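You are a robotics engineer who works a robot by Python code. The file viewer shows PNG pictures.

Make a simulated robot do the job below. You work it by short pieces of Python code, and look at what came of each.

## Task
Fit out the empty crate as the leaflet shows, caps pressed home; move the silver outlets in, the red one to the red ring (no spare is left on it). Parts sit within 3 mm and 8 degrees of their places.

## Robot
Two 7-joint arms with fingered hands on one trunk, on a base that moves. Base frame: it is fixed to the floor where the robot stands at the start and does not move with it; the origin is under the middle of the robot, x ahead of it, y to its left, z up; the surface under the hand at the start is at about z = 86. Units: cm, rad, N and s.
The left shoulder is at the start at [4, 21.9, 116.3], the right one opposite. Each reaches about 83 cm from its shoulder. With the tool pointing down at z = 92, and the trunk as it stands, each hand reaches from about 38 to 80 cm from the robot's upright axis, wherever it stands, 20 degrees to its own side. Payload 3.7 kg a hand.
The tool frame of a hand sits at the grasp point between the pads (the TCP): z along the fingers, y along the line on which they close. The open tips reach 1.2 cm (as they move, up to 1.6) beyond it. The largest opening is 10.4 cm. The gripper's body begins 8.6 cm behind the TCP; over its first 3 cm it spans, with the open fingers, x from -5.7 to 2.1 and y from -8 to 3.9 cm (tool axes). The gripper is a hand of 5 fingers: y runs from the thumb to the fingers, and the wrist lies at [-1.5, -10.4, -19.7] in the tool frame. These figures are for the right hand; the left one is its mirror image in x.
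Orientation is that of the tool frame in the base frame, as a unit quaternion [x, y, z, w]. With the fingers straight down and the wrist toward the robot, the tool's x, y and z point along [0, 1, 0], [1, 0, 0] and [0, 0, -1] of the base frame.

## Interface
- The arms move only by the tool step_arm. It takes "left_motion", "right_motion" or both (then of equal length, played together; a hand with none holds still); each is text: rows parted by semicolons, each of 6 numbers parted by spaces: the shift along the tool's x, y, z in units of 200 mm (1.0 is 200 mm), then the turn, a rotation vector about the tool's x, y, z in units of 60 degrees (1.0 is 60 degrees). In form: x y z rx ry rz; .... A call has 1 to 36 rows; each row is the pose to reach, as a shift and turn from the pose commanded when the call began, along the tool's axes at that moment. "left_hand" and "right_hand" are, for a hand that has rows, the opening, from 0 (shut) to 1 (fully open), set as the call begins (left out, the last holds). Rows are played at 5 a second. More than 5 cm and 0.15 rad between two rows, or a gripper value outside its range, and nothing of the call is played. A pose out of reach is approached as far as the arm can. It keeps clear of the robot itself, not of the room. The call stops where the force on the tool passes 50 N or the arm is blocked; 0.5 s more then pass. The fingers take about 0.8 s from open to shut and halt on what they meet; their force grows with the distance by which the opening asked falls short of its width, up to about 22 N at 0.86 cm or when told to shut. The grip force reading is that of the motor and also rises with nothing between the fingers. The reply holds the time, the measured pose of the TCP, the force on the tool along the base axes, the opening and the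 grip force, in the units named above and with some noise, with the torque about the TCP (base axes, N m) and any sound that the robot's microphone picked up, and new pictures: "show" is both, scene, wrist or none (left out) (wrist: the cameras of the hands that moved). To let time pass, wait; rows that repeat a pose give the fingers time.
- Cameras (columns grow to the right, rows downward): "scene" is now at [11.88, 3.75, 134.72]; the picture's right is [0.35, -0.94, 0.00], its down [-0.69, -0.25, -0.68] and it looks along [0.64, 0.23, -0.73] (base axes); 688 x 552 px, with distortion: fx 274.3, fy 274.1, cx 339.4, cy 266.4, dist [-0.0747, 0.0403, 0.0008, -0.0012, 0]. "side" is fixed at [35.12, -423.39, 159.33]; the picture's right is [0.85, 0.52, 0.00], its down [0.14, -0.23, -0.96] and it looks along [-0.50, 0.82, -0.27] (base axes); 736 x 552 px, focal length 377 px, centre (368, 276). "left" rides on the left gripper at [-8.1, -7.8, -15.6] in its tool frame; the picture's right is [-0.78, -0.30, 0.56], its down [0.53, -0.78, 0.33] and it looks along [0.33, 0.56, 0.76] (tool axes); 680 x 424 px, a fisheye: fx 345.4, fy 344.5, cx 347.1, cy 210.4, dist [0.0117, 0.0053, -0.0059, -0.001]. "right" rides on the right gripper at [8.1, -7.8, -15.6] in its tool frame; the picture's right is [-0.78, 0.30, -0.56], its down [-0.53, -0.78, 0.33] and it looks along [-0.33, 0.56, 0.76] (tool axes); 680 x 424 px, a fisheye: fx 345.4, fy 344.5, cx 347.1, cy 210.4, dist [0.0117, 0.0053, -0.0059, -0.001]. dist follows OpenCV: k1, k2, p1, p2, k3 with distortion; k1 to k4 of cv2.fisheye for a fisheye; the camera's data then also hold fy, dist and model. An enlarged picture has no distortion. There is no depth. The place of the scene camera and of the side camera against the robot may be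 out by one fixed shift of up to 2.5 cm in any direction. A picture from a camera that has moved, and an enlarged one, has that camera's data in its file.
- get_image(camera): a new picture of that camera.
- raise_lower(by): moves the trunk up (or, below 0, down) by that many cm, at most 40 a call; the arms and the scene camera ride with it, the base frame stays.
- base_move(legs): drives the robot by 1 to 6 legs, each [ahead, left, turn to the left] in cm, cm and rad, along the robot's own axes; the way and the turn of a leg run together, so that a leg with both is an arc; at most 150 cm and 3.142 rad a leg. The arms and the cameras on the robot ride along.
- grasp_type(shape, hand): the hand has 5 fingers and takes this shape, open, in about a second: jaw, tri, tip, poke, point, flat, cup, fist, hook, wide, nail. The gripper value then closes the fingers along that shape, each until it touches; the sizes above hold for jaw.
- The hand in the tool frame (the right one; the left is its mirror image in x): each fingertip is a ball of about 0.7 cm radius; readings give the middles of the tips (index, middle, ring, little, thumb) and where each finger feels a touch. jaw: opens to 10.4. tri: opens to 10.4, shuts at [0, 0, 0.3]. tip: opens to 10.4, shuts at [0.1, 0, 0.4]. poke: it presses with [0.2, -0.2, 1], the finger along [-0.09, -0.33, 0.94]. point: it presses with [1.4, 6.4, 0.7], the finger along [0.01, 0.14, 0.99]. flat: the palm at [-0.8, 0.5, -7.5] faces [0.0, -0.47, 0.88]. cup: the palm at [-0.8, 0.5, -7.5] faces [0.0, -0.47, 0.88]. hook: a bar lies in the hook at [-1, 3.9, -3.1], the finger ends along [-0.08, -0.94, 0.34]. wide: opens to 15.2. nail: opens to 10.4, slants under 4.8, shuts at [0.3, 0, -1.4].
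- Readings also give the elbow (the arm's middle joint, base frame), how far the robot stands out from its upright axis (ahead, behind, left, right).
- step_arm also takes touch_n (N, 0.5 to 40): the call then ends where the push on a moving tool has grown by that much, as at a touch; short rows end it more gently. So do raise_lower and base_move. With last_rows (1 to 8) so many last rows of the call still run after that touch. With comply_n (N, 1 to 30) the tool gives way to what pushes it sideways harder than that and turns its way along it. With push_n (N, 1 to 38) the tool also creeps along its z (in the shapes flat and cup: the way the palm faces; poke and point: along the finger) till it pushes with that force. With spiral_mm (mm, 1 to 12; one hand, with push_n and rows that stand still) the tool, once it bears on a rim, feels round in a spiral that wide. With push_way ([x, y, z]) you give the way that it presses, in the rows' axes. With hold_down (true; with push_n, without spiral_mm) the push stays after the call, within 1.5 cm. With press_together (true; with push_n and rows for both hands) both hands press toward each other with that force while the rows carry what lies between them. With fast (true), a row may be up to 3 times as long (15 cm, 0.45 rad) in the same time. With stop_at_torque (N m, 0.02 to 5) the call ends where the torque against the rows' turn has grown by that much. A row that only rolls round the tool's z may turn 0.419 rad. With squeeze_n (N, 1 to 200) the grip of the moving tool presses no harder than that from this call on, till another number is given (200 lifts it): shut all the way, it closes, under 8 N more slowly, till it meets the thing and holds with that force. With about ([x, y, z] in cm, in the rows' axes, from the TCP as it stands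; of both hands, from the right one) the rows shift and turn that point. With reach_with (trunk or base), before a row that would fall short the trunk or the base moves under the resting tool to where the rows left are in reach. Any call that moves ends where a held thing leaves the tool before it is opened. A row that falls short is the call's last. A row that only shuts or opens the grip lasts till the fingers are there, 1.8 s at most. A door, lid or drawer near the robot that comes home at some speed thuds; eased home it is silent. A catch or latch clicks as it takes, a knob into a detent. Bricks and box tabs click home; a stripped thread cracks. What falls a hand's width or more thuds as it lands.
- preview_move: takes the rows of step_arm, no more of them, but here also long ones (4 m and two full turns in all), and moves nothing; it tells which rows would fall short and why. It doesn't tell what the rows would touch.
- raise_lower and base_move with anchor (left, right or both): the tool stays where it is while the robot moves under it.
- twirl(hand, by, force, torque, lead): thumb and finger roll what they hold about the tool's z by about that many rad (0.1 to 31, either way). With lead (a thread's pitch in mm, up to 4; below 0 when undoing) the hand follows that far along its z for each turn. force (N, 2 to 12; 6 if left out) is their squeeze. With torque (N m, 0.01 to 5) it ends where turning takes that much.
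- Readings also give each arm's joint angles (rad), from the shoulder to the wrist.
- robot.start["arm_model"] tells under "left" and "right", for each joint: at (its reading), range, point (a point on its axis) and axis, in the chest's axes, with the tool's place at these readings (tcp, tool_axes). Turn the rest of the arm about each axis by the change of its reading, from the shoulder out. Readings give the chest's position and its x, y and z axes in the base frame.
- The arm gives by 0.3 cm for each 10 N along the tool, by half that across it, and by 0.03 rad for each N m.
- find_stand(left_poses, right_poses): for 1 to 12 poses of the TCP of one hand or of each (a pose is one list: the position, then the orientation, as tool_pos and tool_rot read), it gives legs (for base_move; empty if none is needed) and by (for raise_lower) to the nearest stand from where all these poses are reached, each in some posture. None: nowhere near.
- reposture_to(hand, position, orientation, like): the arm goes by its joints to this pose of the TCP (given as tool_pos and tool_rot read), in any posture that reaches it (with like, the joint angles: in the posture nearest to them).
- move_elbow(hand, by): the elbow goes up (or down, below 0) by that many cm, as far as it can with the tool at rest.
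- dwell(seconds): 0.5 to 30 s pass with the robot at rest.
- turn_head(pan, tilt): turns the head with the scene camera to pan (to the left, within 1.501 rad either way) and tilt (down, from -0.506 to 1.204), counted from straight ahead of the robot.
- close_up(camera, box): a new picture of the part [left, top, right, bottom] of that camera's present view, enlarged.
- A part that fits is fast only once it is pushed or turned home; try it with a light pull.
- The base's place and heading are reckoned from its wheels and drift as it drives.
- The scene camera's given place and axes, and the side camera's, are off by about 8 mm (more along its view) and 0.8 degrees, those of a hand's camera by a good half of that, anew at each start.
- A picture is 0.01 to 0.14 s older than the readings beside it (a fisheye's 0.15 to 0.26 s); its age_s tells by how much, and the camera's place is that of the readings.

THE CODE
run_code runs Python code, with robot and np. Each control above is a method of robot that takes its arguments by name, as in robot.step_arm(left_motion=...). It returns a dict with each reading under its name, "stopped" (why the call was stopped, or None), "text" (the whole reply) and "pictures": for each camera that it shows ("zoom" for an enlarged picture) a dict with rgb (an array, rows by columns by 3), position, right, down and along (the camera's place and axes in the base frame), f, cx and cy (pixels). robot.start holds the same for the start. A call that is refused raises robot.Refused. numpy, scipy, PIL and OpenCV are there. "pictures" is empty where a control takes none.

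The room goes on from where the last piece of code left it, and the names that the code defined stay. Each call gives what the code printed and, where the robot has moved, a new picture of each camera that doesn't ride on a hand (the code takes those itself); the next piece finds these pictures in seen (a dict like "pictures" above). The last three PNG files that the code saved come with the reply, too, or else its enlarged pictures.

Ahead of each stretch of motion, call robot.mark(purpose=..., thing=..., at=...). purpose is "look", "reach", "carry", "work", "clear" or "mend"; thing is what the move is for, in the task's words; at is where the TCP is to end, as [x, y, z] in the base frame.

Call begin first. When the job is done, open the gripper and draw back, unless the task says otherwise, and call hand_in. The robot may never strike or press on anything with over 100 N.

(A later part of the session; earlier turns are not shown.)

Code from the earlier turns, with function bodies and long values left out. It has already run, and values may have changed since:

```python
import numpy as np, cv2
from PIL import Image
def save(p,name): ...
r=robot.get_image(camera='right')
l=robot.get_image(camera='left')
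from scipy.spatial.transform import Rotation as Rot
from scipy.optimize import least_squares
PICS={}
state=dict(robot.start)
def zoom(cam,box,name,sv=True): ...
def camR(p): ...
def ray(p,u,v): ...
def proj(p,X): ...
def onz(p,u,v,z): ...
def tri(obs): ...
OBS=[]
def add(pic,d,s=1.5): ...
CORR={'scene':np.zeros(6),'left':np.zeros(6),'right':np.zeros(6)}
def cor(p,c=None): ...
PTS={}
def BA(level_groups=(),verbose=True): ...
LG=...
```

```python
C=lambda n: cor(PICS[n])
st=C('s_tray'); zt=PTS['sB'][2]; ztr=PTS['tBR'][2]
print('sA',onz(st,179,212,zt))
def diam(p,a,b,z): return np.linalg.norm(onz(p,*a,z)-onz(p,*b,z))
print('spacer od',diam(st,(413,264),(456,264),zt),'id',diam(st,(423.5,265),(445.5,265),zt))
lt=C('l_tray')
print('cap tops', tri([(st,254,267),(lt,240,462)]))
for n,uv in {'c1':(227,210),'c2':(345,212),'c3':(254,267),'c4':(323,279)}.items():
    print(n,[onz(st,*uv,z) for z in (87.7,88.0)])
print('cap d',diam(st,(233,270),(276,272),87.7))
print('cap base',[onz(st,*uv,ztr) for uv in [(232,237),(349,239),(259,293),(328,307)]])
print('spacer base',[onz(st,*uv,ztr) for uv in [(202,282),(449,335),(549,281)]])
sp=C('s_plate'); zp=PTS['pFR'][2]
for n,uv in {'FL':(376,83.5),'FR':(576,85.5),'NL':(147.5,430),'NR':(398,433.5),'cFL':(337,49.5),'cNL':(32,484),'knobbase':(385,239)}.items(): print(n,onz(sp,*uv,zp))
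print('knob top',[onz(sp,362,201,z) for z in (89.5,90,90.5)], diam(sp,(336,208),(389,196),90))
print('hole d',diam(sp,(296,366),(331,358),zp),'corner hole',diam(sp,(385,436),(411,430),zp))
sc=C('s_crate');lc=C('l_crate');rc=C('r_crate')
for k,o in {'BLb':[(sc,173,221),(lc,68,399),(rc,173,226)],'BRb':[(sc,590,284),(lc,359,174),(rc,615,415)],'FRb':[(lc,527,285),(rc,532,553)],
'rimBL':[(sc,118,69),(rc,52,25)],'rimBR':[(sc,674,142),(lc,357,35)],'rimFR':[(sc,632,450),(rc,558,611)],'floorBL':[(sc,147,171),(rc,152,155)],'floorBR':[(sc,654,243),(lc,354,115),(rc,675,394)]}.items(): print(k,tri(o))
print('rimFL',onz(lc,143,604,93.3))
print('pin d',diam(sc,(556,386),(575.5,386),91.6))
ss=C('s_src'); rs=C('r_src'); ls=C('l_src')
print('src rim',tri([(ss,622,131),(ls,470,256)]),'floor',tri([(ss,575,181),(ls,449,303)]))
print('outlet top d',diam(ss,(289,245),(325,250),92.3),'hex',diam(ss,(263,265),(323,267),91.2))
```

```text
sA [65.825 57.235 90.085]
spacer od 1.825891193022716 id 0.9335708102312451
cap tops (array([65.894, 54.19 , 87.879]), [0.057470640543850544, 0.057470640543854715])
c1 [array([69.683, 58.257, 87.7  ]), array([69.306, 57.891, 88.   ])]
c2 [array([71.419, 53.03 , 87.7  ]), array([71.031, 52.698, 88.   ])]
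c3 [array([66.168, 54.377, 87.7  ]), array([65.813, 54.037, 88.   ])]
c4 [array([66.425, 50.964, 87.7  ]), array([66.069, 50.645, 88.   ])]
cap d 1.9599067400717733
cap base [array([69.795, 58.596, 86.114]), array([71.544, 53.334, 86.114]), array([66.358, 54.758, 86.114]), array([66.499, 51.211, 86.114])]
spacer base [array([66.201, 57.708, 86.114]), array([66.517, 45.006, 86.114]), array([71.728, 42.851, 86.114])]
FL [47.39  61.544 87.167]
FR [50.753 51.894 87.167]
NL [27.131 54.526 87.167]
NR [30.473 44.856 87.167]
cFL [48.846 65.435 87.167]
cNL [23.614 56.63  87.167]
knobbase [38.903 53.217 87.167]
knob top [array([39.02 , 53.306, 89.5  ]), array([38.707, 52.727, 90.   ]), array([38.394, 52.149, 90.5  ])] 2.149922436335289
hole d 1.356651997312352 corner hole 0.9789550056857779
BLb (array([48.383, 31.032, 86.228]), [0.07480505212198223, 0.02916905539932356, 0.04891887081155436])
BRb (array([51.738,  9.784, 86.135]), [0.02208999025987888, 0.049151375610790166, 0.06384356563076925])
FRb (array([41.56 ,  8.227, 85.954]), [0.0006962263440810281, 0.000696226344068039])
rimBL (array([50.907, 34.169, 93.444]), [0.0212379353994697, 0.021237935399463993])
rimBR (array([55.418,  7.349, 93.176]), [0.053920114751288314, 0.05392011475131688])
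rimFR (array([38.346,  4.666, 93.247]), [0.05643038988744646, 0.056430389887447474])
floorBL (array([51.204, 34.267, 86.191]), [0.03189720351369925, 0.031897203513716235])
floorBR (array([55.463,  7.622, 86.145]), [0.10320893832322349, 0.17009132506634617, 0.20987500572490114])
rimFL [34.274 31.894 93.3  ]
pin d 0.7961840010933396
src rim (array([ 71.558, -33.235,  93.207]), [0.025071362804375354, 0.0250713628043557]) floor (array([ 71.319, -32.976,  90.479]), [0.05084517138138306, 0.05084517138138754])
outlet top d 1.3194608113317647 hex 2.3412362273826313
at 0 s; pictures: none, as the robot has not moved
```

```python
sc0=dict(robot.start['pictures']['scene']); sc0['cam']='scene'; PICS['s0']=sc0; s0=cor(sc0)
for uv in [(28,296),(200,331),(375,364),(662,416),(186,167),(330,181),(548,208),(328,222),(439,236)]: print(uv,onz(s0,*uv,85.6))
l0=dict(l['pictures']['left']);l0['cam']='left';PICS['l0']=l0
print('leaflet top right',tri([(C('l_src'),96,160),(cor(dict(r['pictures']['right'],cam='right')),487,18)]))
g=robot.get_image(camera='scene'); print(g.keys()); print(g['text'])
AM=robot.start['arm_model']
def fk(side,q):
    m=AM[side]; R=np.eye(3); t=np.zeros(3); pts=[]
    for i in range(7):
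        a=np.array(m['axis'][i]);a=a/np.linalg.norm(a);p=np.array(m['point'][i])
        pts.append(R@p+t)
        Ri=Rot.from_rotvec(a*(q[i]-m['at'][i])).as_matrix()
        t=R@(p-Ri@p)+t; R=R@Ri
    return R@np.array(m['tcp'])+t, R@np.array(m['tool_axes']).T, np.array(pts)
def Rdown(yaw,lean=0,roll=0):
    # yaw: heading of tool y (deg); lean>0: fingers point outward along heading
    R0=np.array([[0,1,0],[1,0,0],[0,0,-1.]]).T
    return Rot.from_euler('z',yaw,degrees=True).as_matrix()@R0@Rot.from_euler('x',-lean,degrees=True).as_matrix()@Rot.from_euler('y',roll,degrees=True).as_matrix()
def ik(side,P,R,stand=(0,0,0,116.2),q0=None):
    Rz=Rot.from_euler('z',stand[2],degrees=True).as_matrix()
    Pc=Rz.T@(np.array(P)-np.array([stand[0],stand[1],stand[3]])); Rc=Rz.T@R
    m=AM[side]; lo,hi=np.array(m['range']).T
    if q0 is None: q0=np.array(m['at'])
    def f(q):
        p,Rq,_=fk(side,q); return np.r_[p-Pc,20*Rot.from_matrix(Rc.T@Rq).as_rotvec(),0.02*(q-q0)]
    s=least_squares(f,np.clip(q0,lo+.06,hi-.06),bounds=(lo+.05,hi-.05),max_nfev=60)
    return s.x,np.linalg.norm(s.fun[:6])
print(fk('left',state['left_joint angles'])[:2],Rdown(0,10))
print(robot.find_stand(left_poses=[[69.5,58,87.5]+list(Rot.from_matrix(Rdown(20)).as_quat()),[71.4,42.4,89.5]+list(Rot.from_matrix(Rdown(10)).as_quat()),[38.2,29.4,90]+list(Rot.from_matrix(Rdown(-30)).as_quat()),[41.5,8.2,90]+list(Rot.from_matrix(Rdown(-30)).as_quat()),[39,53,89]+list(Rot.from_matrix(Rdown(-30)).as_quat())],right_poses=[[67,-29,92]+list(Rot.from_matrix(Rdown(9)).as_quat()),[49,27,92]+list(Rot.from_matrix(Rdown(9)).as_quat())])['text'])
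```

```text
(28, 296) [20.933 79.307 85.6  ]
(200, 331) [27.032 36.969 85.6  ]
(375, 364) [32.65   2.063 85.6  ]
(662, 416) [ 40.308 -44.225  85.6  ]
(186, 167) [81.816 88.696 85.6  ]
(330, 181) [90.024 33.306 85.6  ]
(548, 208) [ 99.866 -36.944  85.6  ]
(328, 222) [68.579 25.556 85.6  ]
(439, 236) [73.477 -5.213 85.6  ]
leaflet top right (array([ 89.673, -14.285, 112.858]), [0.024718880504889545, 0.02471888050486957])
dict_keys(['stopped', 'text', 'taken', 'pictures'])
taken
(array([36.222, 33.048,  0.958]), array([[-0.002,  1.   ,  0.002],
       [ 1.   ,  0.002,  0.001],
       [ 0.001,  0.002, -1.   ]])) [[ 0.     0.985  0.174]
 [ 1.     0.     0.   ]
 [ 0.     0.174 -0.985]]
legs: [[15.0, 7.5, 0.0]]
by: -30.0
at 0 s; pictures: scene, side
```

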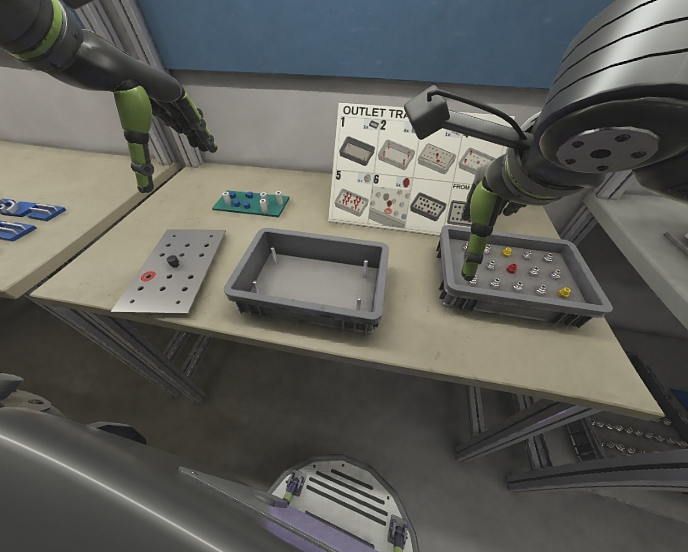

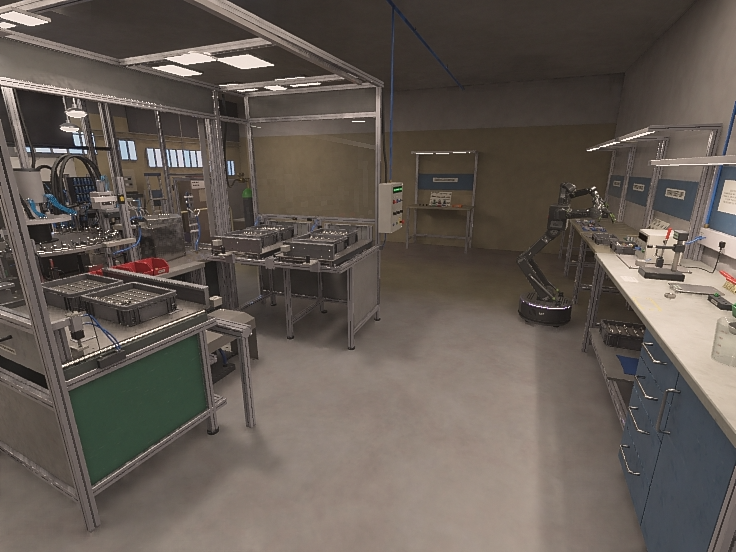

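```python
keyL={'sA':[65.8,57.2,89.3],'sC':[66.2,44.6,89.3],'sD':[71.4,42.4,89.3],'c1':[69.5,58,87.2],'c2':[71.2,52.8,87.2],'BL':[48.3,31,90],'FL':[38.2,29.4,90],'BR':[51.6,9.8,90],'FR':[41.5,8.2,90],'FLh':[38.2,29.4,98],'knob':[39,53.3,88.8],'ctr':[44.9,19.6,92],'ctrh':[44.9,19.6,99]}
keyR={'o04':[67.2,-29,92],'o20':[54.3,-12.6,92],'o24':[57.2,-30.6,92],'hBL':[49,27.5,92],'hFL':[38.8,26,92],'hFR':[41,11.8,92]}
def yawscan(side,P,stand,lean=0):
    ok={}
    for sgn in (1,-1):
        q=None
        for y in range(0,sgn*121,sgn*15):
            qq,e=ik(side,P,Rdown(y,lean),stand,q)
            ok[y]=e<0.15
            q=qq
    return ''.join(('#' if ok[y] else '.')+('|' if y==-15 or y==0 else '') for y in range(-120,121,15))
import time
t=time.time()
for stand in [(0,0,0,116.2),(3,12,0,116.2),(6,16,0,116.2)]:
    print(stand)
    for k,P in keyL.items(): print('L',k.ljust(5),yawscan('left',P,stand))
    for k,P in keyR.items(): print('R',k.ljust(5),yawscan('right',P,stand))
print(time.time()-t)
```

```text
(0, 0, 0, 116.2)
L sA    ........|.|..#.....
L sC    .......#|#|#####...
L sD    ........|.|..#.....
L c1    ........|.|........
L c2    ........|.|........
L BL    ...#####|#|####....
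L FL    ########|#|######..
L BR    ........|.|........
L FR    ...###..|.|........
L FLh   ########|#|#######.
L knob  ########|#|########
L ctr   .#######|#|##......
L ctrh  ########|#|###.....
R o04   ...#####|#|###.....
R o20   ########|#|########
R o24   ########|#|#######.
R hBL   ........|.|........
R hFL   ........|.|.######.
R hFR   .....###|#|########
(3, 12, 0, 116.2)
L sA    ......##|#|######..
L sC    ....####|#|#######.
L sD    .....###|#|#####...
L c1    .......#|#|#####...
L c2    .......#|#|####....
L BL    .#######|#|#.......
L FL    #######.|.|........
L BR    ........|.|........
L FR    ........|.|........
L FLh   ######..|.|..#.....
L knob  ########|#|########
L ctr   ...###..|.|........
L ctrh  .#######|.|........
R o04   ..######|#|###.....
R o20   ########|#|########
R o24   ########|#|######..
R hBL   ......##|#|########
R hFL   ......##|#|########
R hFR   ..#.####|#|########
(6, 16, 0, 116.2)
L sA    ....####|#|########
L sC    ..######|#|########
L sD    ....####|#|######..
L c1    .....###|#|######..
L c2    .....###|#|######..
L BL    .#######|#|........
L FL    #####...|.|........
L BR    ........|.|........
L FR    ........|.|........
L FLh   #####...|.|........
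L knob  ########|#|#..####.
L ctr   ........|.|........
L ctrh  ..####..|.|........
R o04   .#######|#|###.....
R o20   ########|#|########
R o24   ########|#|######..
R hBL   .....###|#|########
R hFL   ....####|#|########
R hFR   ..######|#|########
42.389206886291504
at 0 s; pictures: none, as the robot has not moved
```

```python
def rod(a,t):
    K=np.array([[0,-a[2],a[1]],[a[2],0,-a[0]],[-a[1],a[0],0]]); return np.eye(3)+np.sin(t)*K+(1-np.cos(t))*K@K
MD={s:dict(ax=np.array(AM[s]['axis'])/np.linalg.norm(AM[s]['axis'],axis=1)[:,None],pt=np.array(AM[s]['point']),at=np.array(AM[s]['at']),tcp=np.array(AM[s]['tcp']),T=Rot.from_matrix(np.array(AM[s]['tool_axes']).T).as_matrix(),rg=np.array(AM[s]['range'])) for s in('left','right')}
def fkj(side,q):
    m=MD[side]; R=np.eye(3); t=np.zeros(3); P=np.zeros((7,3));A=np.zeros((7,3))
    for i in range(7):
        p=m['pt'][i]; P[i]=R@p+t; A[i]=R@m['ax'][i]
        Ri=rod(m['ax'][i],q[i]-m['at'][i]); t=R@(p-Ri@p)+t; R=R@Ri
    p=R@m['tcp']+t
    return p,R@m['T'],P,np.vstack([np.cross(A,p-P).T,20*A.T])
def ik(side,P,R,stand=(0,0,0,116.2),q0=None,it=60):
    Rz=rod([0,0,1],np.radians(stand[2]))
    Pc=Rz.T@(np.array(P)-np.array([stand[0],stand[1],stand[3]])); Rc=Rz.T@R
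    m=MD[side]; lo,hi=m['rg'].T; lo=lo+.05;hi=hi-.05
    q=np.array(m['at'] if q0 is None else q0,float)
    for k in range(it):
        p,Rq,Ps,J=fkj(side,q); e=np.r_[Pc-p,20*cv2.Rodrigues(Rc@Rq.T)[0].ravel()]
        if np.linalg.norm(e)<0.03: break
        free=np.ones(7,bool)
        for _ in range(3):
            Jf=J*free; dq=Jf.T@np.linalg.solve(Jf@Jf.T+1.0*np.eye(6),e)
            bad=((q<=lo+1e-6)&(dq<0))|((q>=hi-1e-6)&(dq>0))
            if not bad.any(): break
            free&=~bad
        n=np.abs(dq).max()
        if n>0.3: dq*=0.3/n
        q=np.clip(q+dq,lo,hi)
    return q,np.linalg.norm(e),Rz@Ps[3]+np.array([stand[0],stand[1],stand[3]])
rng=np.random.default_rng(0)
for P,y in [([51.6,9.8,90],0),([51.6,9.8,90],-45),([41.5,8.2,90],-45)]:
    print(P,y,ik('left',P,Rdown(y)))
    sols=[]
    for i in range(25):
        q,e,el=ik('left',P,Rdown(y),q0=rng.uniform(*MD['left']['rg'].T))
        if e<0.1: sols.append((q,el))
    for q,el in sols[:8]: print('   ',q,el)
```

```text
[51.6, 9.8, 90] 0 (array([-1.102,  2.516,  0.796,  2.005,  0.909, -0.758,  1.717]), np.float64(4.745982560371579), array([ 28.165,  39.183, 127.077]))
    [ 0.76   0.362 -0.742  1.878 -2.794  1.705 -2.343] [25.712 31.769 95.488]
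    [ 1.11   0.576 -1.213  1.878 -2.508  1.512 -1.985] [ 28.929  37.477 104.67 ]
    [ 1.998  0.396 -2.35   1.879 -2.151  0.862 -1.354] [ 31.57   32.681 127.389]
    [ 1.662  0.582 -1.903  1.879  0.881 -1.167  1.526] [ 31.334  37.634 118.192]
    [ 1.111  0.577 -1.215  1.879  0.634 -1.511  1.158] [ 28.928  37.504 104.704]
    [ 0.464 -0.328 -0.087  1.879 -0.34  -1.709 -0.019] [19.075 11.402 90.382]
    [ 2.108  0.275 -2.516  1.879  1.013 -0.718  1.917] [ 31.184  29.248 130.698]
    [ 0.775  0.377 -0.763  1.878 -2.777  1.698 -2.323] [25.898 32.179 95.89 ]
[51.6, 9.8, 90] -45 (array([-1.102,  2.516,  0.717,  1.847,  1.422, -0.286,  0.549]), np.float64(2.4774121785104426), array([ 28.154,  39.277, 126.949]))
    [ 0.576 -0.123 -0.002  1.756 -2.812  1.824  2.567] [22.701 17.902 90.986]
    [ 0.595  0.082 -0.19   1.756 -2.601  1.73   2.773] [23.258 24.012 91.212]
    [ 2.055  0.473 -2.507  1.758 -1.534  0.23  -2.672] [ 30.071  35.16  128.281]
    [ 2.019  0.513 -2.445  1.757  1.57  -0.285  0.466] [ 29.989  36.212 127.19 ]
    [ 1.116  0.703 -1.165  1.756 -2.008  1.088 -2.949] [ 27.019  40.886 105.876]
    [ 0.626  0.201 -0.306  1.756 -2.487  1.656  2.883] [23.707 27.536 92.144]
    [ 1.311  0.745 -1.434  1.757  1.219 -0.937  0.267] [ 27.779  41.814 110.266]
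[41.5, 8.2, 90] -45 (array([-1.099,  2.516,  0.75 ,  2.158,  0.867, -0.487,  1.172]), np.float64(0.0024907079359065363), array([ 28.123,  39.237, 127.084]))
    [ 1.897  0.727 -2.205  2.158 -2.185  0.617 -2.16 ] [ 27.7    41.636 123.155]
    [ 0.342 -0.108 -0.121  2.159  0.341 -1.957 -0.431] [16.32  18.156 87.274]
    [-1.102  2.513  0.755  2.158 -2.27   0.491 -1.976] [ 28.121  39.297 126.99 ]
    [-1.098  2.516  0.749  2.158  0.867 -0.487  1.173] [ 28.119  39.237 127.092]
    [ 0.563  0.496 -0.582  2.158  0.788 -1.577  0.159] [20.464 35.911 93.17 ]
    [ 1.96   0.689 -2.283  2.158 -2.213  0.564 -2.091] [ 27.895  40.756 124.773]
    [-1.099  2.516  0.751  2.158 -2.274  0.488 -1.97 ] [ 28.129  39.236 127.073]
    [ 2.127  0.541 -2.506  2.158 -2.391  0.402 -1.781] [ 28.307  37.084 129.628]
at 0 s; pictures: none, as the robot has not moved
```

```python
QN=np.array([1.1,0.7,-1.2,1.8,1.0,-1.3,0.8])
def yawscan(side,P,stand,lean=0):
    ok={}
    for sgn in (1,-1):
        q=QN
        for y in range(0,sgn*121,sgn*15):
            qq,e,el=ik(side,P,Rdown(y,lean),stand,q,40)
            if e>0.15 or el[2]<100:
                q2,e2,el2=ik(side,P,Rdown(y,lean),stand,QN,40)
                if e2<0.15 and el2[2]>100: qq,e,el=q2,e2,el2
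            ok[y]='#' if e<0.15 and el[2]>100 else ('e' if e<0.15 else '.')
            if e<0.15:q=qq
    return ''.join(ok[y]+('|' if y==-15 or y==0 else '') for y in range(-120,121,15))
stands=[(4,10,0,116.2),(4,14,0,116.2),(7,12,0,116.2),(7,14,9,116.2),(7,12,0,122)]
print(stands)
for k,P in keyL.items(): print('L',k.ljust(5),'  '.join(yawscan('left',P,s_) for s_ in stands))
for k,P in keyR.items(): print('R',k.ljust(5),'  '.join(yawscan('right',P,s_) for s_ in stands))
z=zoom('side',[490,160,640,340],'side1')
```

```text
[(4, 10, 0, 116.2), (4, 14, 0, 116.2), (7, 12, 0, 116.2), (7, 14, 9, 116.2), (7, 12, 0, 122)]
L sA    ......##|#|######..  .....###|#|#######.  ....####|#|########  .....###|#|#######.  .....###|#|#######.
L sC    ....####|#|#######.  ...#####|#|#######.  ..######|#|########  ...#####|#|#######.  ...#####|#|########
L sD    .....###|#|#####...  .....###|#|#####...  ....####|#|######..  .....###|#|#####...  ....####|#|######..
L c1    .......#|#|#####...  ......##|#|#####...  ......##|#|######..  .......#|#|#####...  ......##|#|######..
L c2    .......#|#|#####...  ......##|#|#####...  .....###|#|######..  ......##|#|#####...  ......##|#|#####...
L BL    ########|#|######..  ########|#|######..  ########|#|######..  ########|#|######..  ########|#|######..
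L FL    ######..|.|..##....  ######..|.|..##....  #####...|.|...#....  ######..|.|.###....  ######..|.|..##....
L BR    ########|#|#######.  ########|#|#######.  ########|#|#######.  ########|#|####....  ########|#|######..
L FR    ########|#|####....  ########|#|####....  ########|#|####....  ########|#|####....  ########|#|####....
L FLh   ######..|.|...###..  ######..|.|..####..  #####...|.|...###..  ######..|.|..#####.  #####...|.|...#....
L knob  ########|#|########  ########|#|########  ########|#|########  ########|#|########  ########|#|########
L ctr   ########|#|#######.  ########|#|#######.  ########|#|####.#..  ########|#|######..  ########|#|####....
L ctrh  ########|#|#######.  ########|#|#######.  ########|#|#######.  ########|#|#######.  ########|#|####.#..
R o04   .#######|#|###.....  ..######|#|###.....  ########|#|####....  ########|#|#####...  .#######|#|####....
R o20   ########|#|########  ########|#|########  ########|#|########  .#######|#|########  .#######|#|########
R o24   ########|#|#######.  ########|#|######..  ########|#|########  ########|#|########  ########|#|########
R hBL   .......#|#|########  .....###|#|########  ......##|#|########  ...#####|#|########  ......##|#|########
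R hFL   .......#|#|########  .....###|#|########  .......#|#|########  .....###|#|########  ......##|#|########
R hFR   ...#####|#|########  ..######|#|########  ...#.###|#|########  ..##.###|#|...#####  ....####|#|########
at 0 s; pictures: side1.png
```

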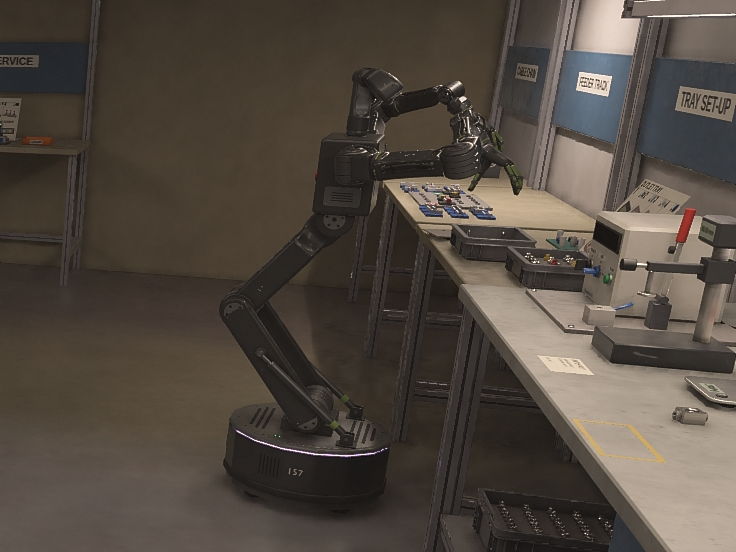

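```python
print([onz(s0,*uv,0) for uv in [(197,400),(460,458),(512,490),(340,456),(270,492),(412,525)]])
robot.mark(purpose='reach',thing='spacer',at=[66.2,44.6,89.3])
a=robot.grasp_type(shape='tri',hand='left')
a=robot.grasp_type(shape='tip',hand='right'); print(a['text']); state.update(a)
zoom('scene',[60,30,240,210],'a')
r1=robot.get_image(camera='right'); l1=robot.get_image(camera='left')
Image.fromarray(np.vstack([l1['pictures']['left']['rgb'],r1['pictures']['right']['rgb']])).save('c.png')
zoom('side',[545,180,645,270],'b')
```

```text
[array([24.895, 76.943,  0.   ]), array([ 43.412, -40.494,   0.   ]), array([ 39.734, -60.061,   0.   ]), array([27.465,  6.647,  0.   ]), array([ 7.18 , 28.026,  0.   ]), array([ 16.662, -25.136,   0.   ])]
time: 1.8
left_tool_pos: [36.41, 33.25, 116.92]
left_tool_rot: [0.708, 0.707, -0.001, 0.001]
left_contact_force: [0.0, 0.9, 0.3]
left_ft_torque: [-0.02, -0.02, 0.01]
left_grip_width: 10.18
left_grasp_force: 0.1
left_shape: tri
left_fingertips: [[-0.83, 5.84, 0.23], [0.9, 5.87, 0.43], [2.54, -0.66, -5.52], [3.64, -0.84, -6.26], [-0.01, -6.03, 0.18]]
left_joint angles: [0.225, 1.941, 0.351, 2.152, 1.806, -1.311, 0.691]
left_elbow: [3.06, 51.63, 128.79]
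right_tool_pos: [42.24, -5.91, 110.26]
right_tool_rot: [0.707, 0.707, -0.002, 0.0]
right_contact_force: [-0.1, -0.5, 0.1]
right_ft_torque: [0.01, 0.01, -0.01]
right_grip_width: 10.34
right_grasp_force: 0.1
right_shape: tip
right_fingertips: [[0.08, 5.82, 0.38], [-0.98, -0.35, -4.17], [-2.53, -0.78, -5.02], [-3.64, -0.97, -5.42], [0.0, -5.9, 0.18]]
right_joint angles: [1.717, 0.503, -1.23, 2.096, 1.225, -1.852, 1.47]
right_elbow: [32.37, -35.49, 120.92]
trunk travel left (down, up): [-40.0, 7.1]
robot x, y, heading: [-0.44, -0.3, 0.003]
stands out: [48.9, 34.4, 59.1, 42.3]
chest position: [0.02, 0.13, 116.21]
chest axes: [[1.0, 0.0, -0.0011], [0.0, 1.0, -0.0012], [0.0011, 0.0012, 1.0]]
head pan, tilt: [0.353, 0.824]
at 2 s; pictures: scene, side, a.png, c.png, b.png
```

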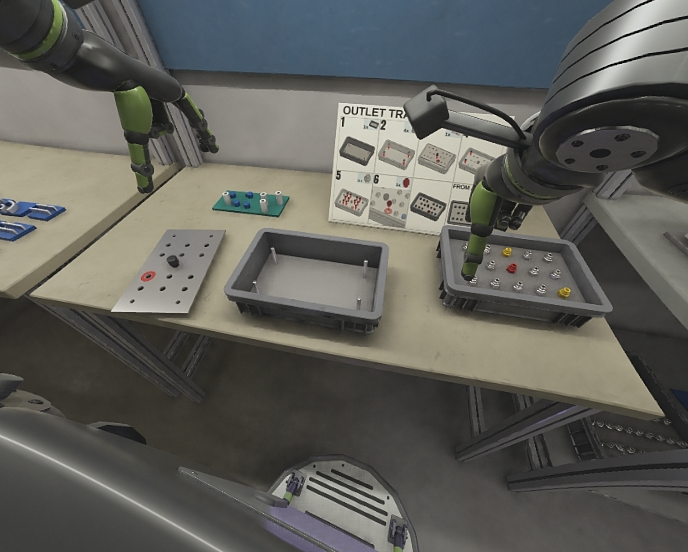

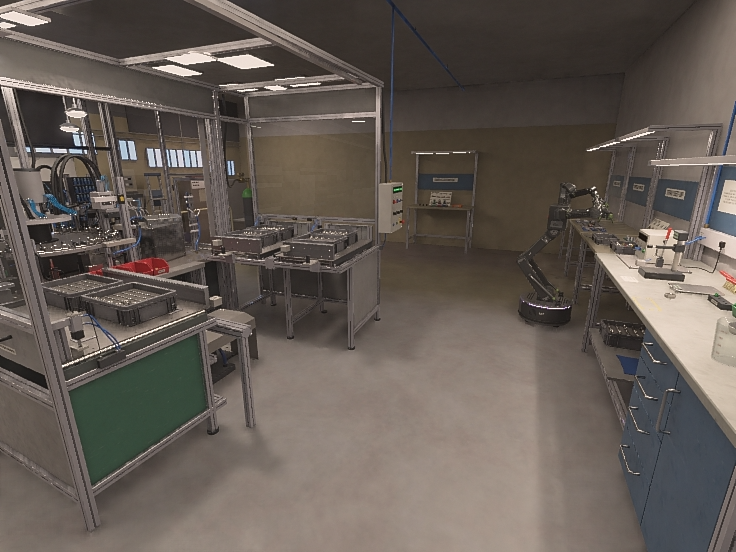

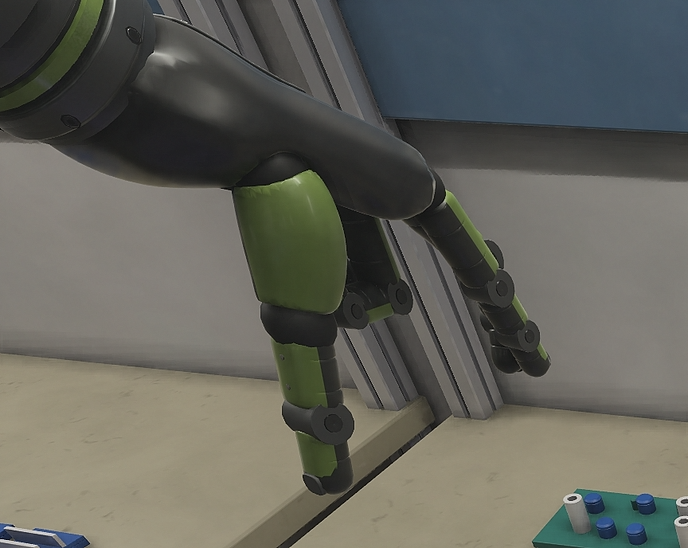

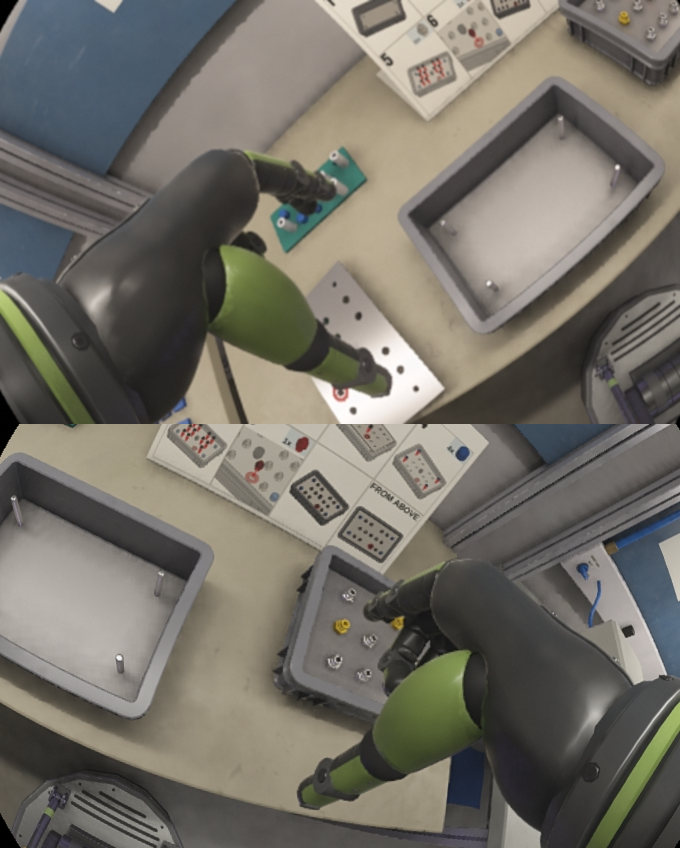

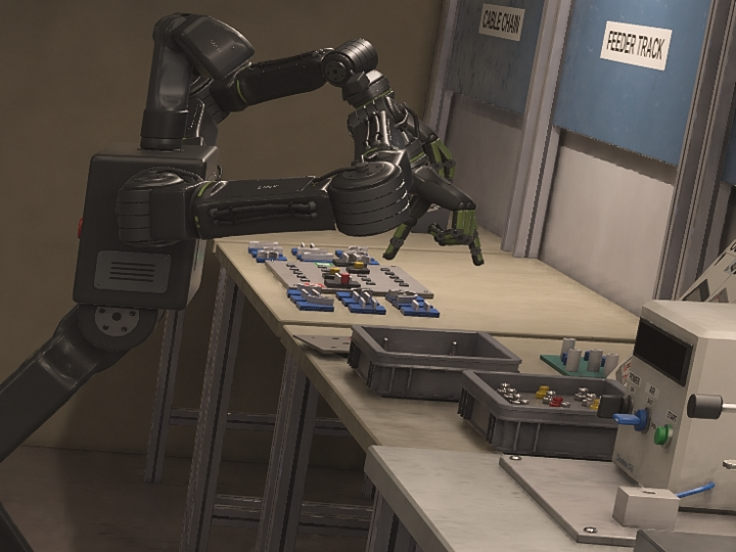

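```python
def pose(side,st=None):
    st=st or state
    return np.array(st[side+'_tool_pos'],float),Rot.from_quat(st[side+'_tool_rot']).as_matrix()
def on_tool_plane(p,u,v,side,ax,val):
    P,R=pose(side);o,d=ray(p,u,v);o=R.T@(o-P);d=R.T@d
    return o+d*(val-o[ax])/d[ax]
pa=C('a')
for n,uv,x in [('ringDIP',(353,311),1.8),('ringPIP',(402,296),1.9),('idxPIP',(503,288),-1.7),('idxDIP',(532,335),-1.6),('thumbIP',(335,423),-0.9),('thumbMP',(298,320),0),('idxMCP',(425,188),-1.2)]: print(n,on_tool_plane(pa,*uv,'left',0,x))
P,R=pose('left')
print(proj(pa,P+np.array(state['left_fingertips'])@R.T))
im=pa['rgb'].copy()
for u,v in proj(pa,P+np.array(state['left_fingertips'])@R.T): cv2.circle(im,(int(u),int(v)),3,(255,0,0),-1)
Image.fromarray(im).save('a.png')
def draw_tips(name,side):
    p=C(name);P,R=pose(side);im=p['rgb'].copy();T=P+np.array(state[side+'_fingertips'])@R.T
    for t,(u,v) in zip(T,proj(p,T)):
        dep=(t-p['position'])@camR(p)[:,2]
        cv2.circle(im,(int(u),int(v)),2,(255,0,0),-1);cv2.circle(im,(int(u),int(v)),int(0.7*p['f']/dep),(255,0,0),1)
    return im
zoom('left',[270,130,400,260],'t1',False);zoom('left',[310,320,414,424],'t2',False)
zoom('right',[330,120,460,250],'t3',False);zoom('right',[275,310,385,420],'t4',False)
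Image.fromarray(np.hstack([draw_tips('t1','left'),draw_tips('t2','left')])).save('b.png')
Image.fromarray(np.hstack([draw_tips('t3','right'),draw_tips('t4','right')])).save('c.png')
```

```text
ringDIP [ 1.8   -0.506 -4.456]
ringPIP [ 1.9    2.149 -4.148]
idxPIP [-1.7    4.432 -4.161]
idxDIP [-1.6    5.296 -1.763]
thumbIP [-0.9   -5.431 -2.353]
thumbMP [ 0.   -4.13 -5.63]
idxMCP [-1.2    2.74  -8.383]
[[539.992 369.298]
 [513.58  367.878]
 [322.723 282.707]
 [288.37  261.171]
 [339.148 484.343]]
at 2 s; pictures: a.png, b.png, c.png
```

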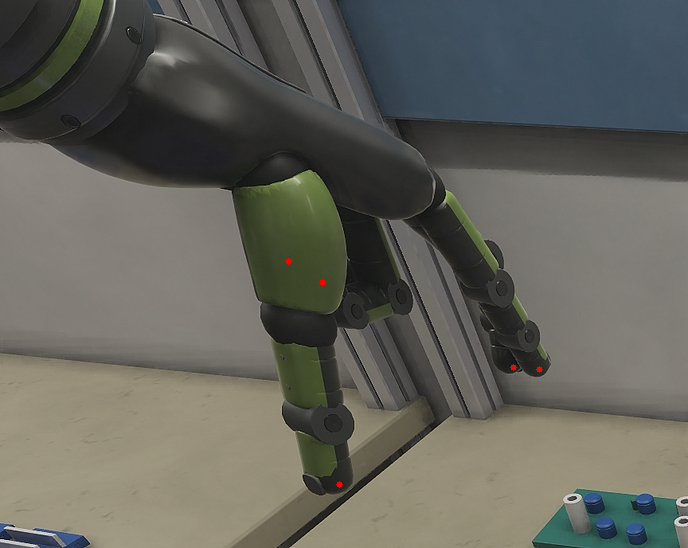

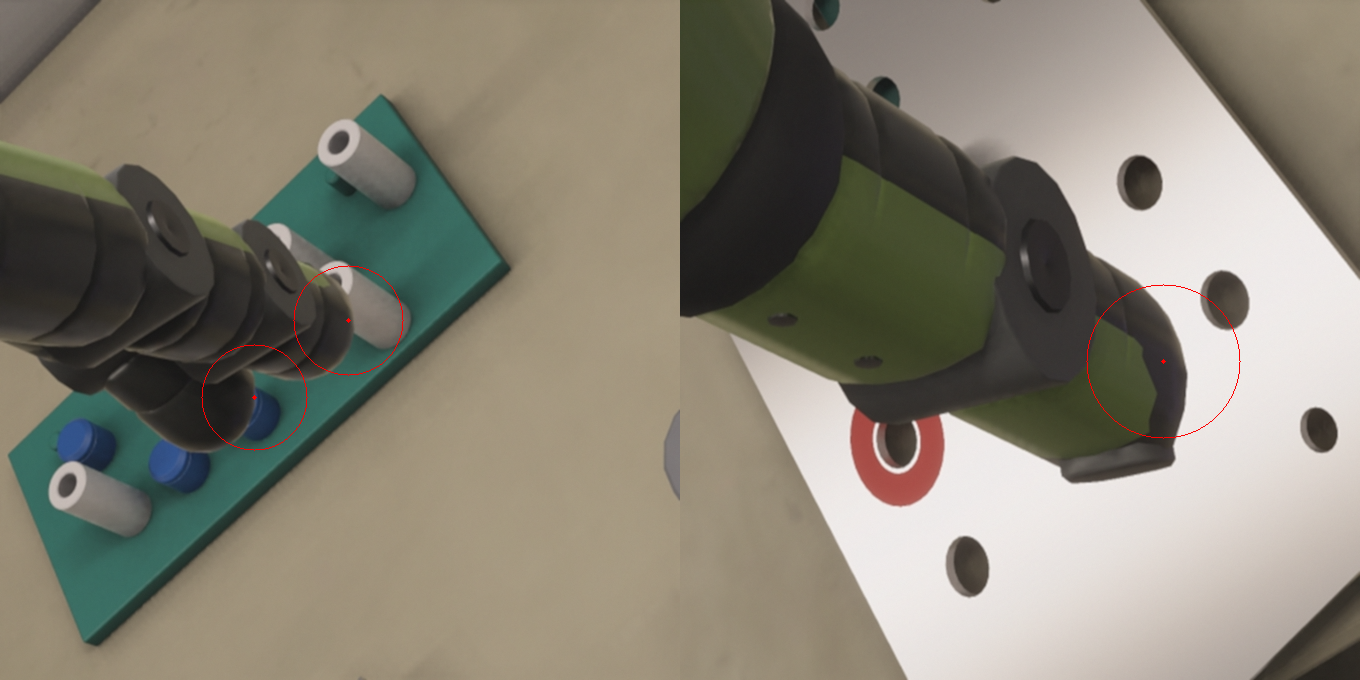

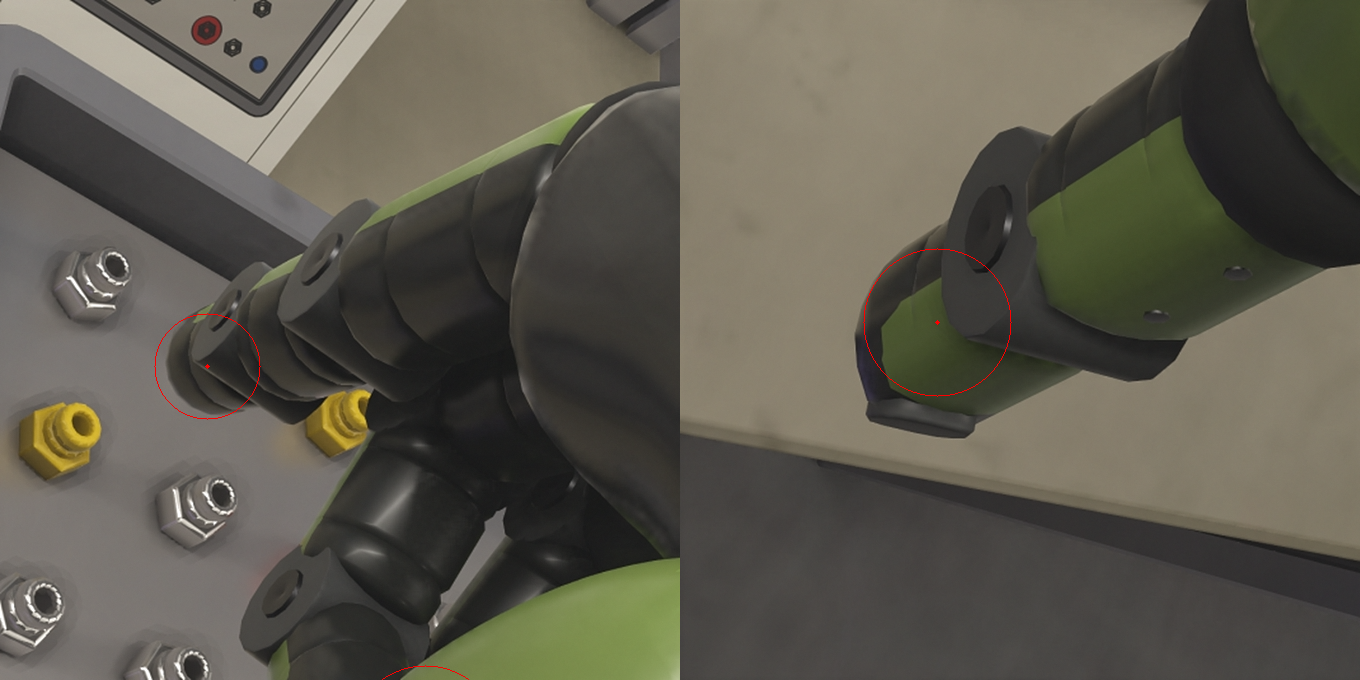

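```python
FIX=[] # (pic, X, u, v, sigma)
def tipw(side,t): P,R=pose(side); return P+R@np.array(t)
FIX+= [('t1',tipw('left',[-0.85,5.87,0.27]),303,330,8),('t1',tipw('left',[0.88,5.9,0.42]),204,401,8),('t2',tipw('left',[0,-5.97,0.18]),431,368,11),
       ('t3',tipw('right',[0.08,5.82,0.36]),216,366,8),('t4',tipw('right',[0,-5.92,0.18]),248,333,11)]
PICS['a_l']=PICS['a']
FIX+=[('a_l',tipw('left',[-0.85,5.87,0.27]),537,364,3),('a_l',tipw('left',[0,-5.97,0.18]),334,477,5)]
DIST=[]
def BA(level_groups=(),verbose=True,show=None):
    cnt={}
    for o in OBS: cnt[o[1]]=cnt.get(o[1],0)+1
    names=sorted(k for k,v in cnt.items() if v>1)
    obs=[o for o in OBS if o[1] in names]
    X0=np.array([tri([(cor(PICS[o[0]]),o[2],o[3]) for o in obs if o[1]==n])[0] for n in names])
    cams=['scene','left','right']
    x0=np.r_[np.concatenate([CORR[c] for c in cams]),X0.ravel()]
    pics=sorted({o[0] for o in obs})
    def res(x):
        C={c:x[6*i:6*i+6] for i,c in enumerate(cams)}; X=x[18:].reshape(-1,3); r=[]
        for pn in pics:
            oo=[o for o in obs if o[0]==pn]
            q=cor(PICS[pn],C[PICS[pn]['cam']])
            uv=proj(q,X[[names.index(o[1]) for o in oo]])
            r.append(((uv-np.array([[o[2],o[3]] for o in oo]))/np.array([[o[4]] for o in oo])).ravel())
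        r.append(C['scene']/np.r_[[1.6]*3,[0.008]*3])
        for c in cams[1:]: r.append(C[c]/np.r_[0.3,0.3,0.4,[0.005]*3])
        for g in level_groups:
            zz=X[[names.index(n) for n in g if n in names],2]; r.append((zz-zz.mean())/0.03)
        for a,b,d,sg in DIST: r.append([(np.linalg.norm(X[names.index(a)]-X[names.index(b)])-d)/sg])
        for pn,Xw,u,v,sg in FIX: r.append((proj(cor(PICS[pn],C[PICS[pn]['cam']]),Xw)[0]-[u,v])/sg)
        return np.concatenate(r)
    s=least_squares(res,x0,x_scale=np.r_[np.tile([1,1,1,.02,.02,.02],3),np.ones(X0.size)])
    for i,c in enumerate(cams): CORR[c]=s.x[6*i:6*i+6]
    for n,X in zip(names,s.x[18:].reshape(-1,3)): PTS[n]=X
    cov=np.linalg.inv(s.jac.T@s.jac); sd=np.sqrt(np.diag(cov))
    if verbose:
        print('rms',np.sqrt(np.mean(s.fun**2)),'max',np.abs(s.fun).max(),'fix',s.fun[-2*len(FIX):])
        for i,c in enumerate(cams): print(c,CORR[c][:3],np.degrees(CORR[c][3:]),sd[6*i:6*i+3],np.degrees(sd[6*i+3:6*i+6]))
        for i,n in enumerate(names):
            if show is None or n in show: print(n,PTS[n],sd[18+3*i:21+3*i])
    return s
s=BA(LG,show=['BL','BR','FL','FR','o00','o04','o20','o24','pFR','pNR','sB','sC','sD','tFR'])
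D=lambda a,b: np.linalg.norm(PTS[a]-PTS[b])
print(D('BL','BR'),D('FL','FR'),D('BL','FL'),D('BR','FR'),D('pFR','pNR'),D('o00','o04'),D('o00','o20'),D('pcFR','pcNR'))
```

```text
rms 0.39560116708511517 max 1.5425167399493895 fix [ 0.873 -0.55   1.32   0.004 -0.831  0.351 -0.404 -0.311  0.758 -0.48  -0.54   0.2   -0.796  0.244]
scene [ 2.11   1.528 -0.616] [0.084 0.257 0.02 ] [0.192 0.186 0.13 ] [0.176 0.177 0.128]
left [ 0.463 -0.214  0.133] [-0.197 -0.157 -0.423] [0.079 0.092 0.112] [0.18  0.152 0.123]
right [-0.127  0.017  0.055] [-0.327 -0.034 -0.05 ] [0.089 0.113 0.137] [0.228 0.182 0.144]
BL [47.957 30.424 92.051] [0.175 0.13  0.281]
BR [51.265  9.64  92.058] [0.184 0.088 0.28 ]
FL [38.06  28.894 92.054] [0.124 0.119 0.28 ]
FR [41.358  8.095 92.051] [0.127 0.089 0.28 ]
o00 [ 63.939 -10.873  92.832] [0.3   0.202 0.326]
o04 [ 66.743 -28.664  92.827] [0.328 0.332 0.328]
o20 [ 54.012 -12.45   92.826] [0.217 0.203 0.326]
o24 [ 56.886 -30.15   92.834] [0.265 0.335 0.328]
pFR [50.356 51.03  87.562] [0.219 0.25  0.301]
pNR [30.428 44.063 87.561] [0.126 0.196 0.301]
sB [68.601 45.513 90.475] [0.369 0.243 0.347]
sC [65.522 43.892 90.473] [0.341 0.228 0.346]
sD [70.66  41.757 90.472] [0.383 0.215 0.346]
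tFR [65.217 39.263 86.567] [0.34  0.197 0.377]
21.04587879787795 21.059232890932748 10.014733162892334 10.027171420826367 21.111463466209827 18.01046416378022 10.050973179599563 26.289479693390756
at 2 s; pictures: none, as the robot has not moved
```

```python
DIST+=[('BL','BR',21,.03),('FL','FR',21,.03),('BL','FL',10,.03),('BR','FR',10,.03),('pFR','pNR',21,.04)]
s=BA(LG,show=['BL','BR','FL','FR','o00','o04','o20','o24','pFR','pNR','sB','sC','sD','tFR'])
keyL={'sA':[65.1,56.3,90],'sD':[70.6,41.7,90],'c1':[68.7,57,88],'c2':[70.4,52,88],'BL':[47.9,30.4,91],'FL':[38,28.9,91],'BR':[51.2,9.6,91],'FR':[41.3,8.1,91],'FLh':[38,28.9,98],'knob':[38.8,52.3,89.3],'ctr':[44.6,19.2,92]}
stands=[(2,14,0,116.2),(2,18,0,116.2),(3,22,0,116.2),(2,18,0,121),(4,20,0,121)]
print(stands)
for k,P in keyL.items(): print('L',k.ljust(5),'  '.join(yawscan('left',P,s_) for s_ in stands))
for k,P in keyR.items(): print('R',k.ljust(5),'  '.join(yawscan('right',P,s_) for s_ in stands))
```

```text
rms 0.3938146718392395 max 1.5352333551860706 fix [ 0.766 -0.525  1.21   0.026 -0.917  0.382 -0.326 -0.179  0.874 -0.563 -0.48   0.348 -0.802  0.404]
scene [ 2.076  1.464 -0.578] [0.058 0.264 0.012] [0.175 0.149 0.101] [0.165 0.174 0.125]
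left [ 0.461 -0.22   0.134] [-0.205 -0.123 -0.431] [0.078 0.091 0.109] [0.176 0.14  0.121]
right [-0.128  0.006  0.016] [-0.325 -0.058 -0.053] [0.087 0.11  0.101] [0.228 0.174 0.138]
BL [47.901 30.395 92.16 ] [0.098 0.08  0.112]
BR [51.199  9.656 92.169] [0.095 0.077 0.113]
FL [38.022 28.858 92.166] [0.096 0.075 0.113]
FR [41.318  8.117 92.162] [0.093 0.072 0.114]
o00 [ 63.828 -10.796  92.955] [0.184 0.116 0.176]
o04 [ 66.626 -28.535  92.95 ] [0.219 0.194 0.177]
o20 [ 53.934 -12.371  92.95 ] [0.138 0.112 0.176]
o24 [ 56.8   -30.021  92.958] [0.19  0.189 0.177]
pFR [50.252 50.901 87.699] [0.138 0.111 0.159]
pNR [30.417 43.983 87.694] [0.123 0.112 0.162]
sB [68.467 45.425 90.585] [0.257 0.159 0.243]
sC [65.399 43.81  90.583] [0.239 0.149 0.243]
sD [70.521 41.681 90.582] [0.265 0.145 0.243]
tFR [65.094 39.194 86.69 ] [0.241 0.133 0.262]
[(2, 14, 0, 116.2), (2, 18, 0, 116.2), (3, 22, 0, 116.2), (2, 18, 0, 121), (4, 20, 0, 121)]
L sA    .....###|#|######..  .....###|#|#######.  ....####|#|#######.  .....###|#|######..  ....####|#|#######.
L sD    .....###|#|#####...  .....###|#|####....  ....####|#|#####...  .....###|#|####....  ....####|#|#####...
L c1    .......#|#|#####...  ......##|#|#####...  .....###|#|######..  ......##|#|#####...  .....###|#|######..
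L c2    ......##|#|#####...  ......##|#|#####...  .....###|#|#####...  ......##|#|####....  .....###|#|#####...
L BL    ########|#|######..  ########|#|#######.  ########|#|#######.  ########|#|######..  ########|#|######..
L FL    #######.|.|.###....  ########|#|####....  ########|#|####.#..  ########|#|####....  ########|#|####....
L BR    ########|#|######..  ########|#|####....  ########|#|###.....  ########|#|####....  ########|#|####....
L FR    ########|#|#####...  ########|#|#####...  ########|#|##......  ########|#|#####...  ########|#|###.....
L FLh   ######..|.|.######.  #######.|.|#######.  ########|#|#######.  #######.|.|####.#..  ######..|.|######..
L knob  ########|#|########  ########|#|#######.  ########|#|..####..  ########|#|#######.  ########|#|######..
L ctr   ########|#|#######.  ########|#|#######.  ########|#|######..  ########|#|#####.#.  ########|#|#####...
R o04   ..######|#|##......  ...#####|#|#.......  ...#####|#|#.......  ...#####|#|#.......  ..######|#|#.......
R o20   ########|#|########  ########|#|########  ########|#|########  ########|#|########  ########|#|########
R o24   ########|#|#####...  ########|#|####....  ########|#|###.....  ########|#|####....  ########|#|####....
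R hBL   ......##|#|########  ....####|#|########  ..######|#|########  ....####|#|########  ...#####|#|########
R hFL   .....###|#|########  ...#####|#|########  ...#####|#|########  ....####|#|########  ....####|#|########
R hFR   ..#.####|#|########  ..######|#|########  ..#.####|#|########  ....####|#|########  ....####|#|########
at 2 s; pictures: none, as the robot has not moved
```

```python
robot.mark(purpose='reach',thing='spacer',at=[65.4,43.8,90.0])
a=robot.base_move(legs=[[3.3,18,0]]); print(a['text']); state.update(a)
s1=dict(a['pictures']['scene']);s1['cam']='scene';PICS['s1']=s1
r1=robot.get_image(camera='right'); l1=robot.get_image(camera='left')
PICS['l1']=dict(l1['pictures']['left'],cam='left');PICS['r1']=dict(r1['pictures']['right'],cam='right')
def overlay(name,pts,r=3):
    p=C(name);im=p['rgb'].copy()
    for u,v in proj(p,np.array(pts)):
        if np.isfinite(u) and abs(u)<5000 and abs(v)<5000: cv2.circle(im,(int(round(u*16)),int(round(v*16))),r*16,(255,0,0),1,cv2.LINE_AA,4)
    return im
allp=list(PTS.values())
Image.fromarray(np.vstack([overlay('l1',allp),overlay('r1',allp)])).save('c.png')
```

```text
time: 4.0
left_tool_pos: [39.76, 51.23, 116.89]
left_tool_rot: [0.707, 0.707, -0.001, 0.001]
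left_contact_force: [0.1, 0.0, -0.8]
left_ft_torque: [0.01, 0.01, -0.01]
left_grip_width: 10.18
left_grasp_force: 0.1
left_shape: tri
left_fingertips: [[-0.83, 5.84, 0.23], [0.9, 5.87, 0.43], [2.54, -0.66, -5.52], [3.64, -0.84, -6.26], [-0.01, -6.03, 0.18]]
left_joint angles: [0.223, 1.941, 0.353, 2.15, 1.808, -1.311, 0.691]
left_elbow: [6.27, 69.36, 128.59]
right_tool_pos: [45.49, 12.09, 110.01]
right_tool_rot: [0.707, 0.707, -0.002, 0.001]
right_contact_force: [0.8, 0.2, 0.5]
right_ft_torque: [0.0, 0.01, 0.0]
right_grip_width: 10.4
right_grasp_force: 0.1
right_shape: tip
right_fingertips: [[0.04, 5.85, 0.28], [-0.91, -0.39, -4.77], [-2.47, -0.64, -5.47], [-3.62, -0.81, -6.11], [0.05, -6.03, 0.12]]
right_joint angles: [1.717, 0.503, -1.23, 2.098, 1.225, -1.852, 1.47]
right_elbow: [35.54, -17.47, 121.14]
trunk travel left (down, up): [-40.0, 7.1]
robot x, y, heading: [3.27, 17.86, 0.006]
stands out: [48.9, 34.4, 59.2, 42.2]
chest position: [3.44, 18.12, 116.19]
chest axes: [[1.0, 0.001, -0.0013], [-0.001, 1.0, -0.0018], [0.0013, 0.0018, 1.0]]
head pan, tilt: [0.353, 0.824]
at 4 s; pictures: scene, side, c.png
```

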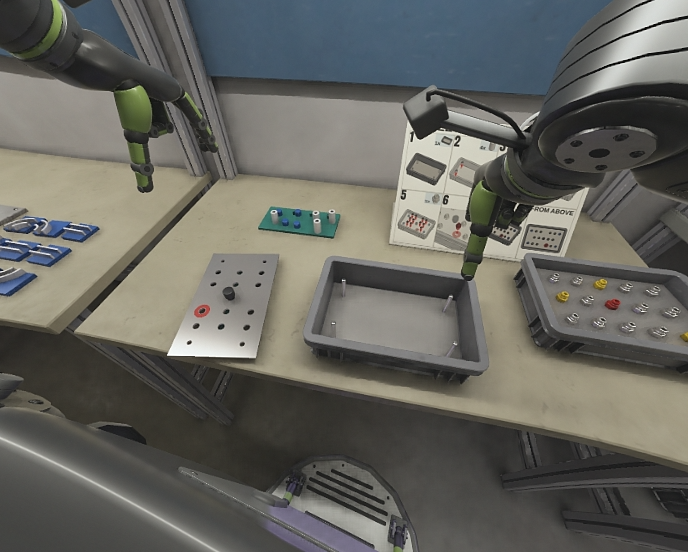

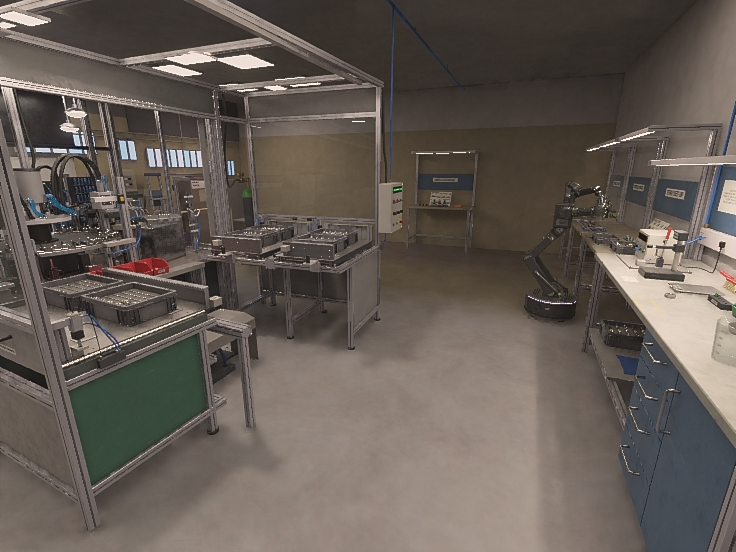

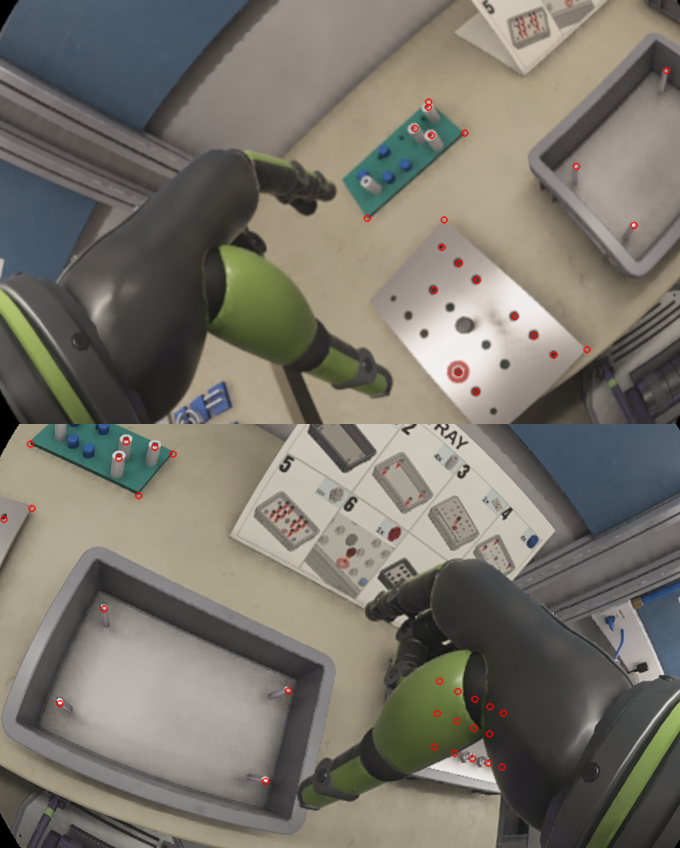

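```python
zoom('scene',[250,190,350,255],'s1_tray')
zoom('left',[340,95,470,225],'l1_tray')
zoom('right',[25,0,180,80],'r1_tray')
```

```text
at 4 s; pictures: s1_tray.png, l1_tray.png, r1_tray.png
```

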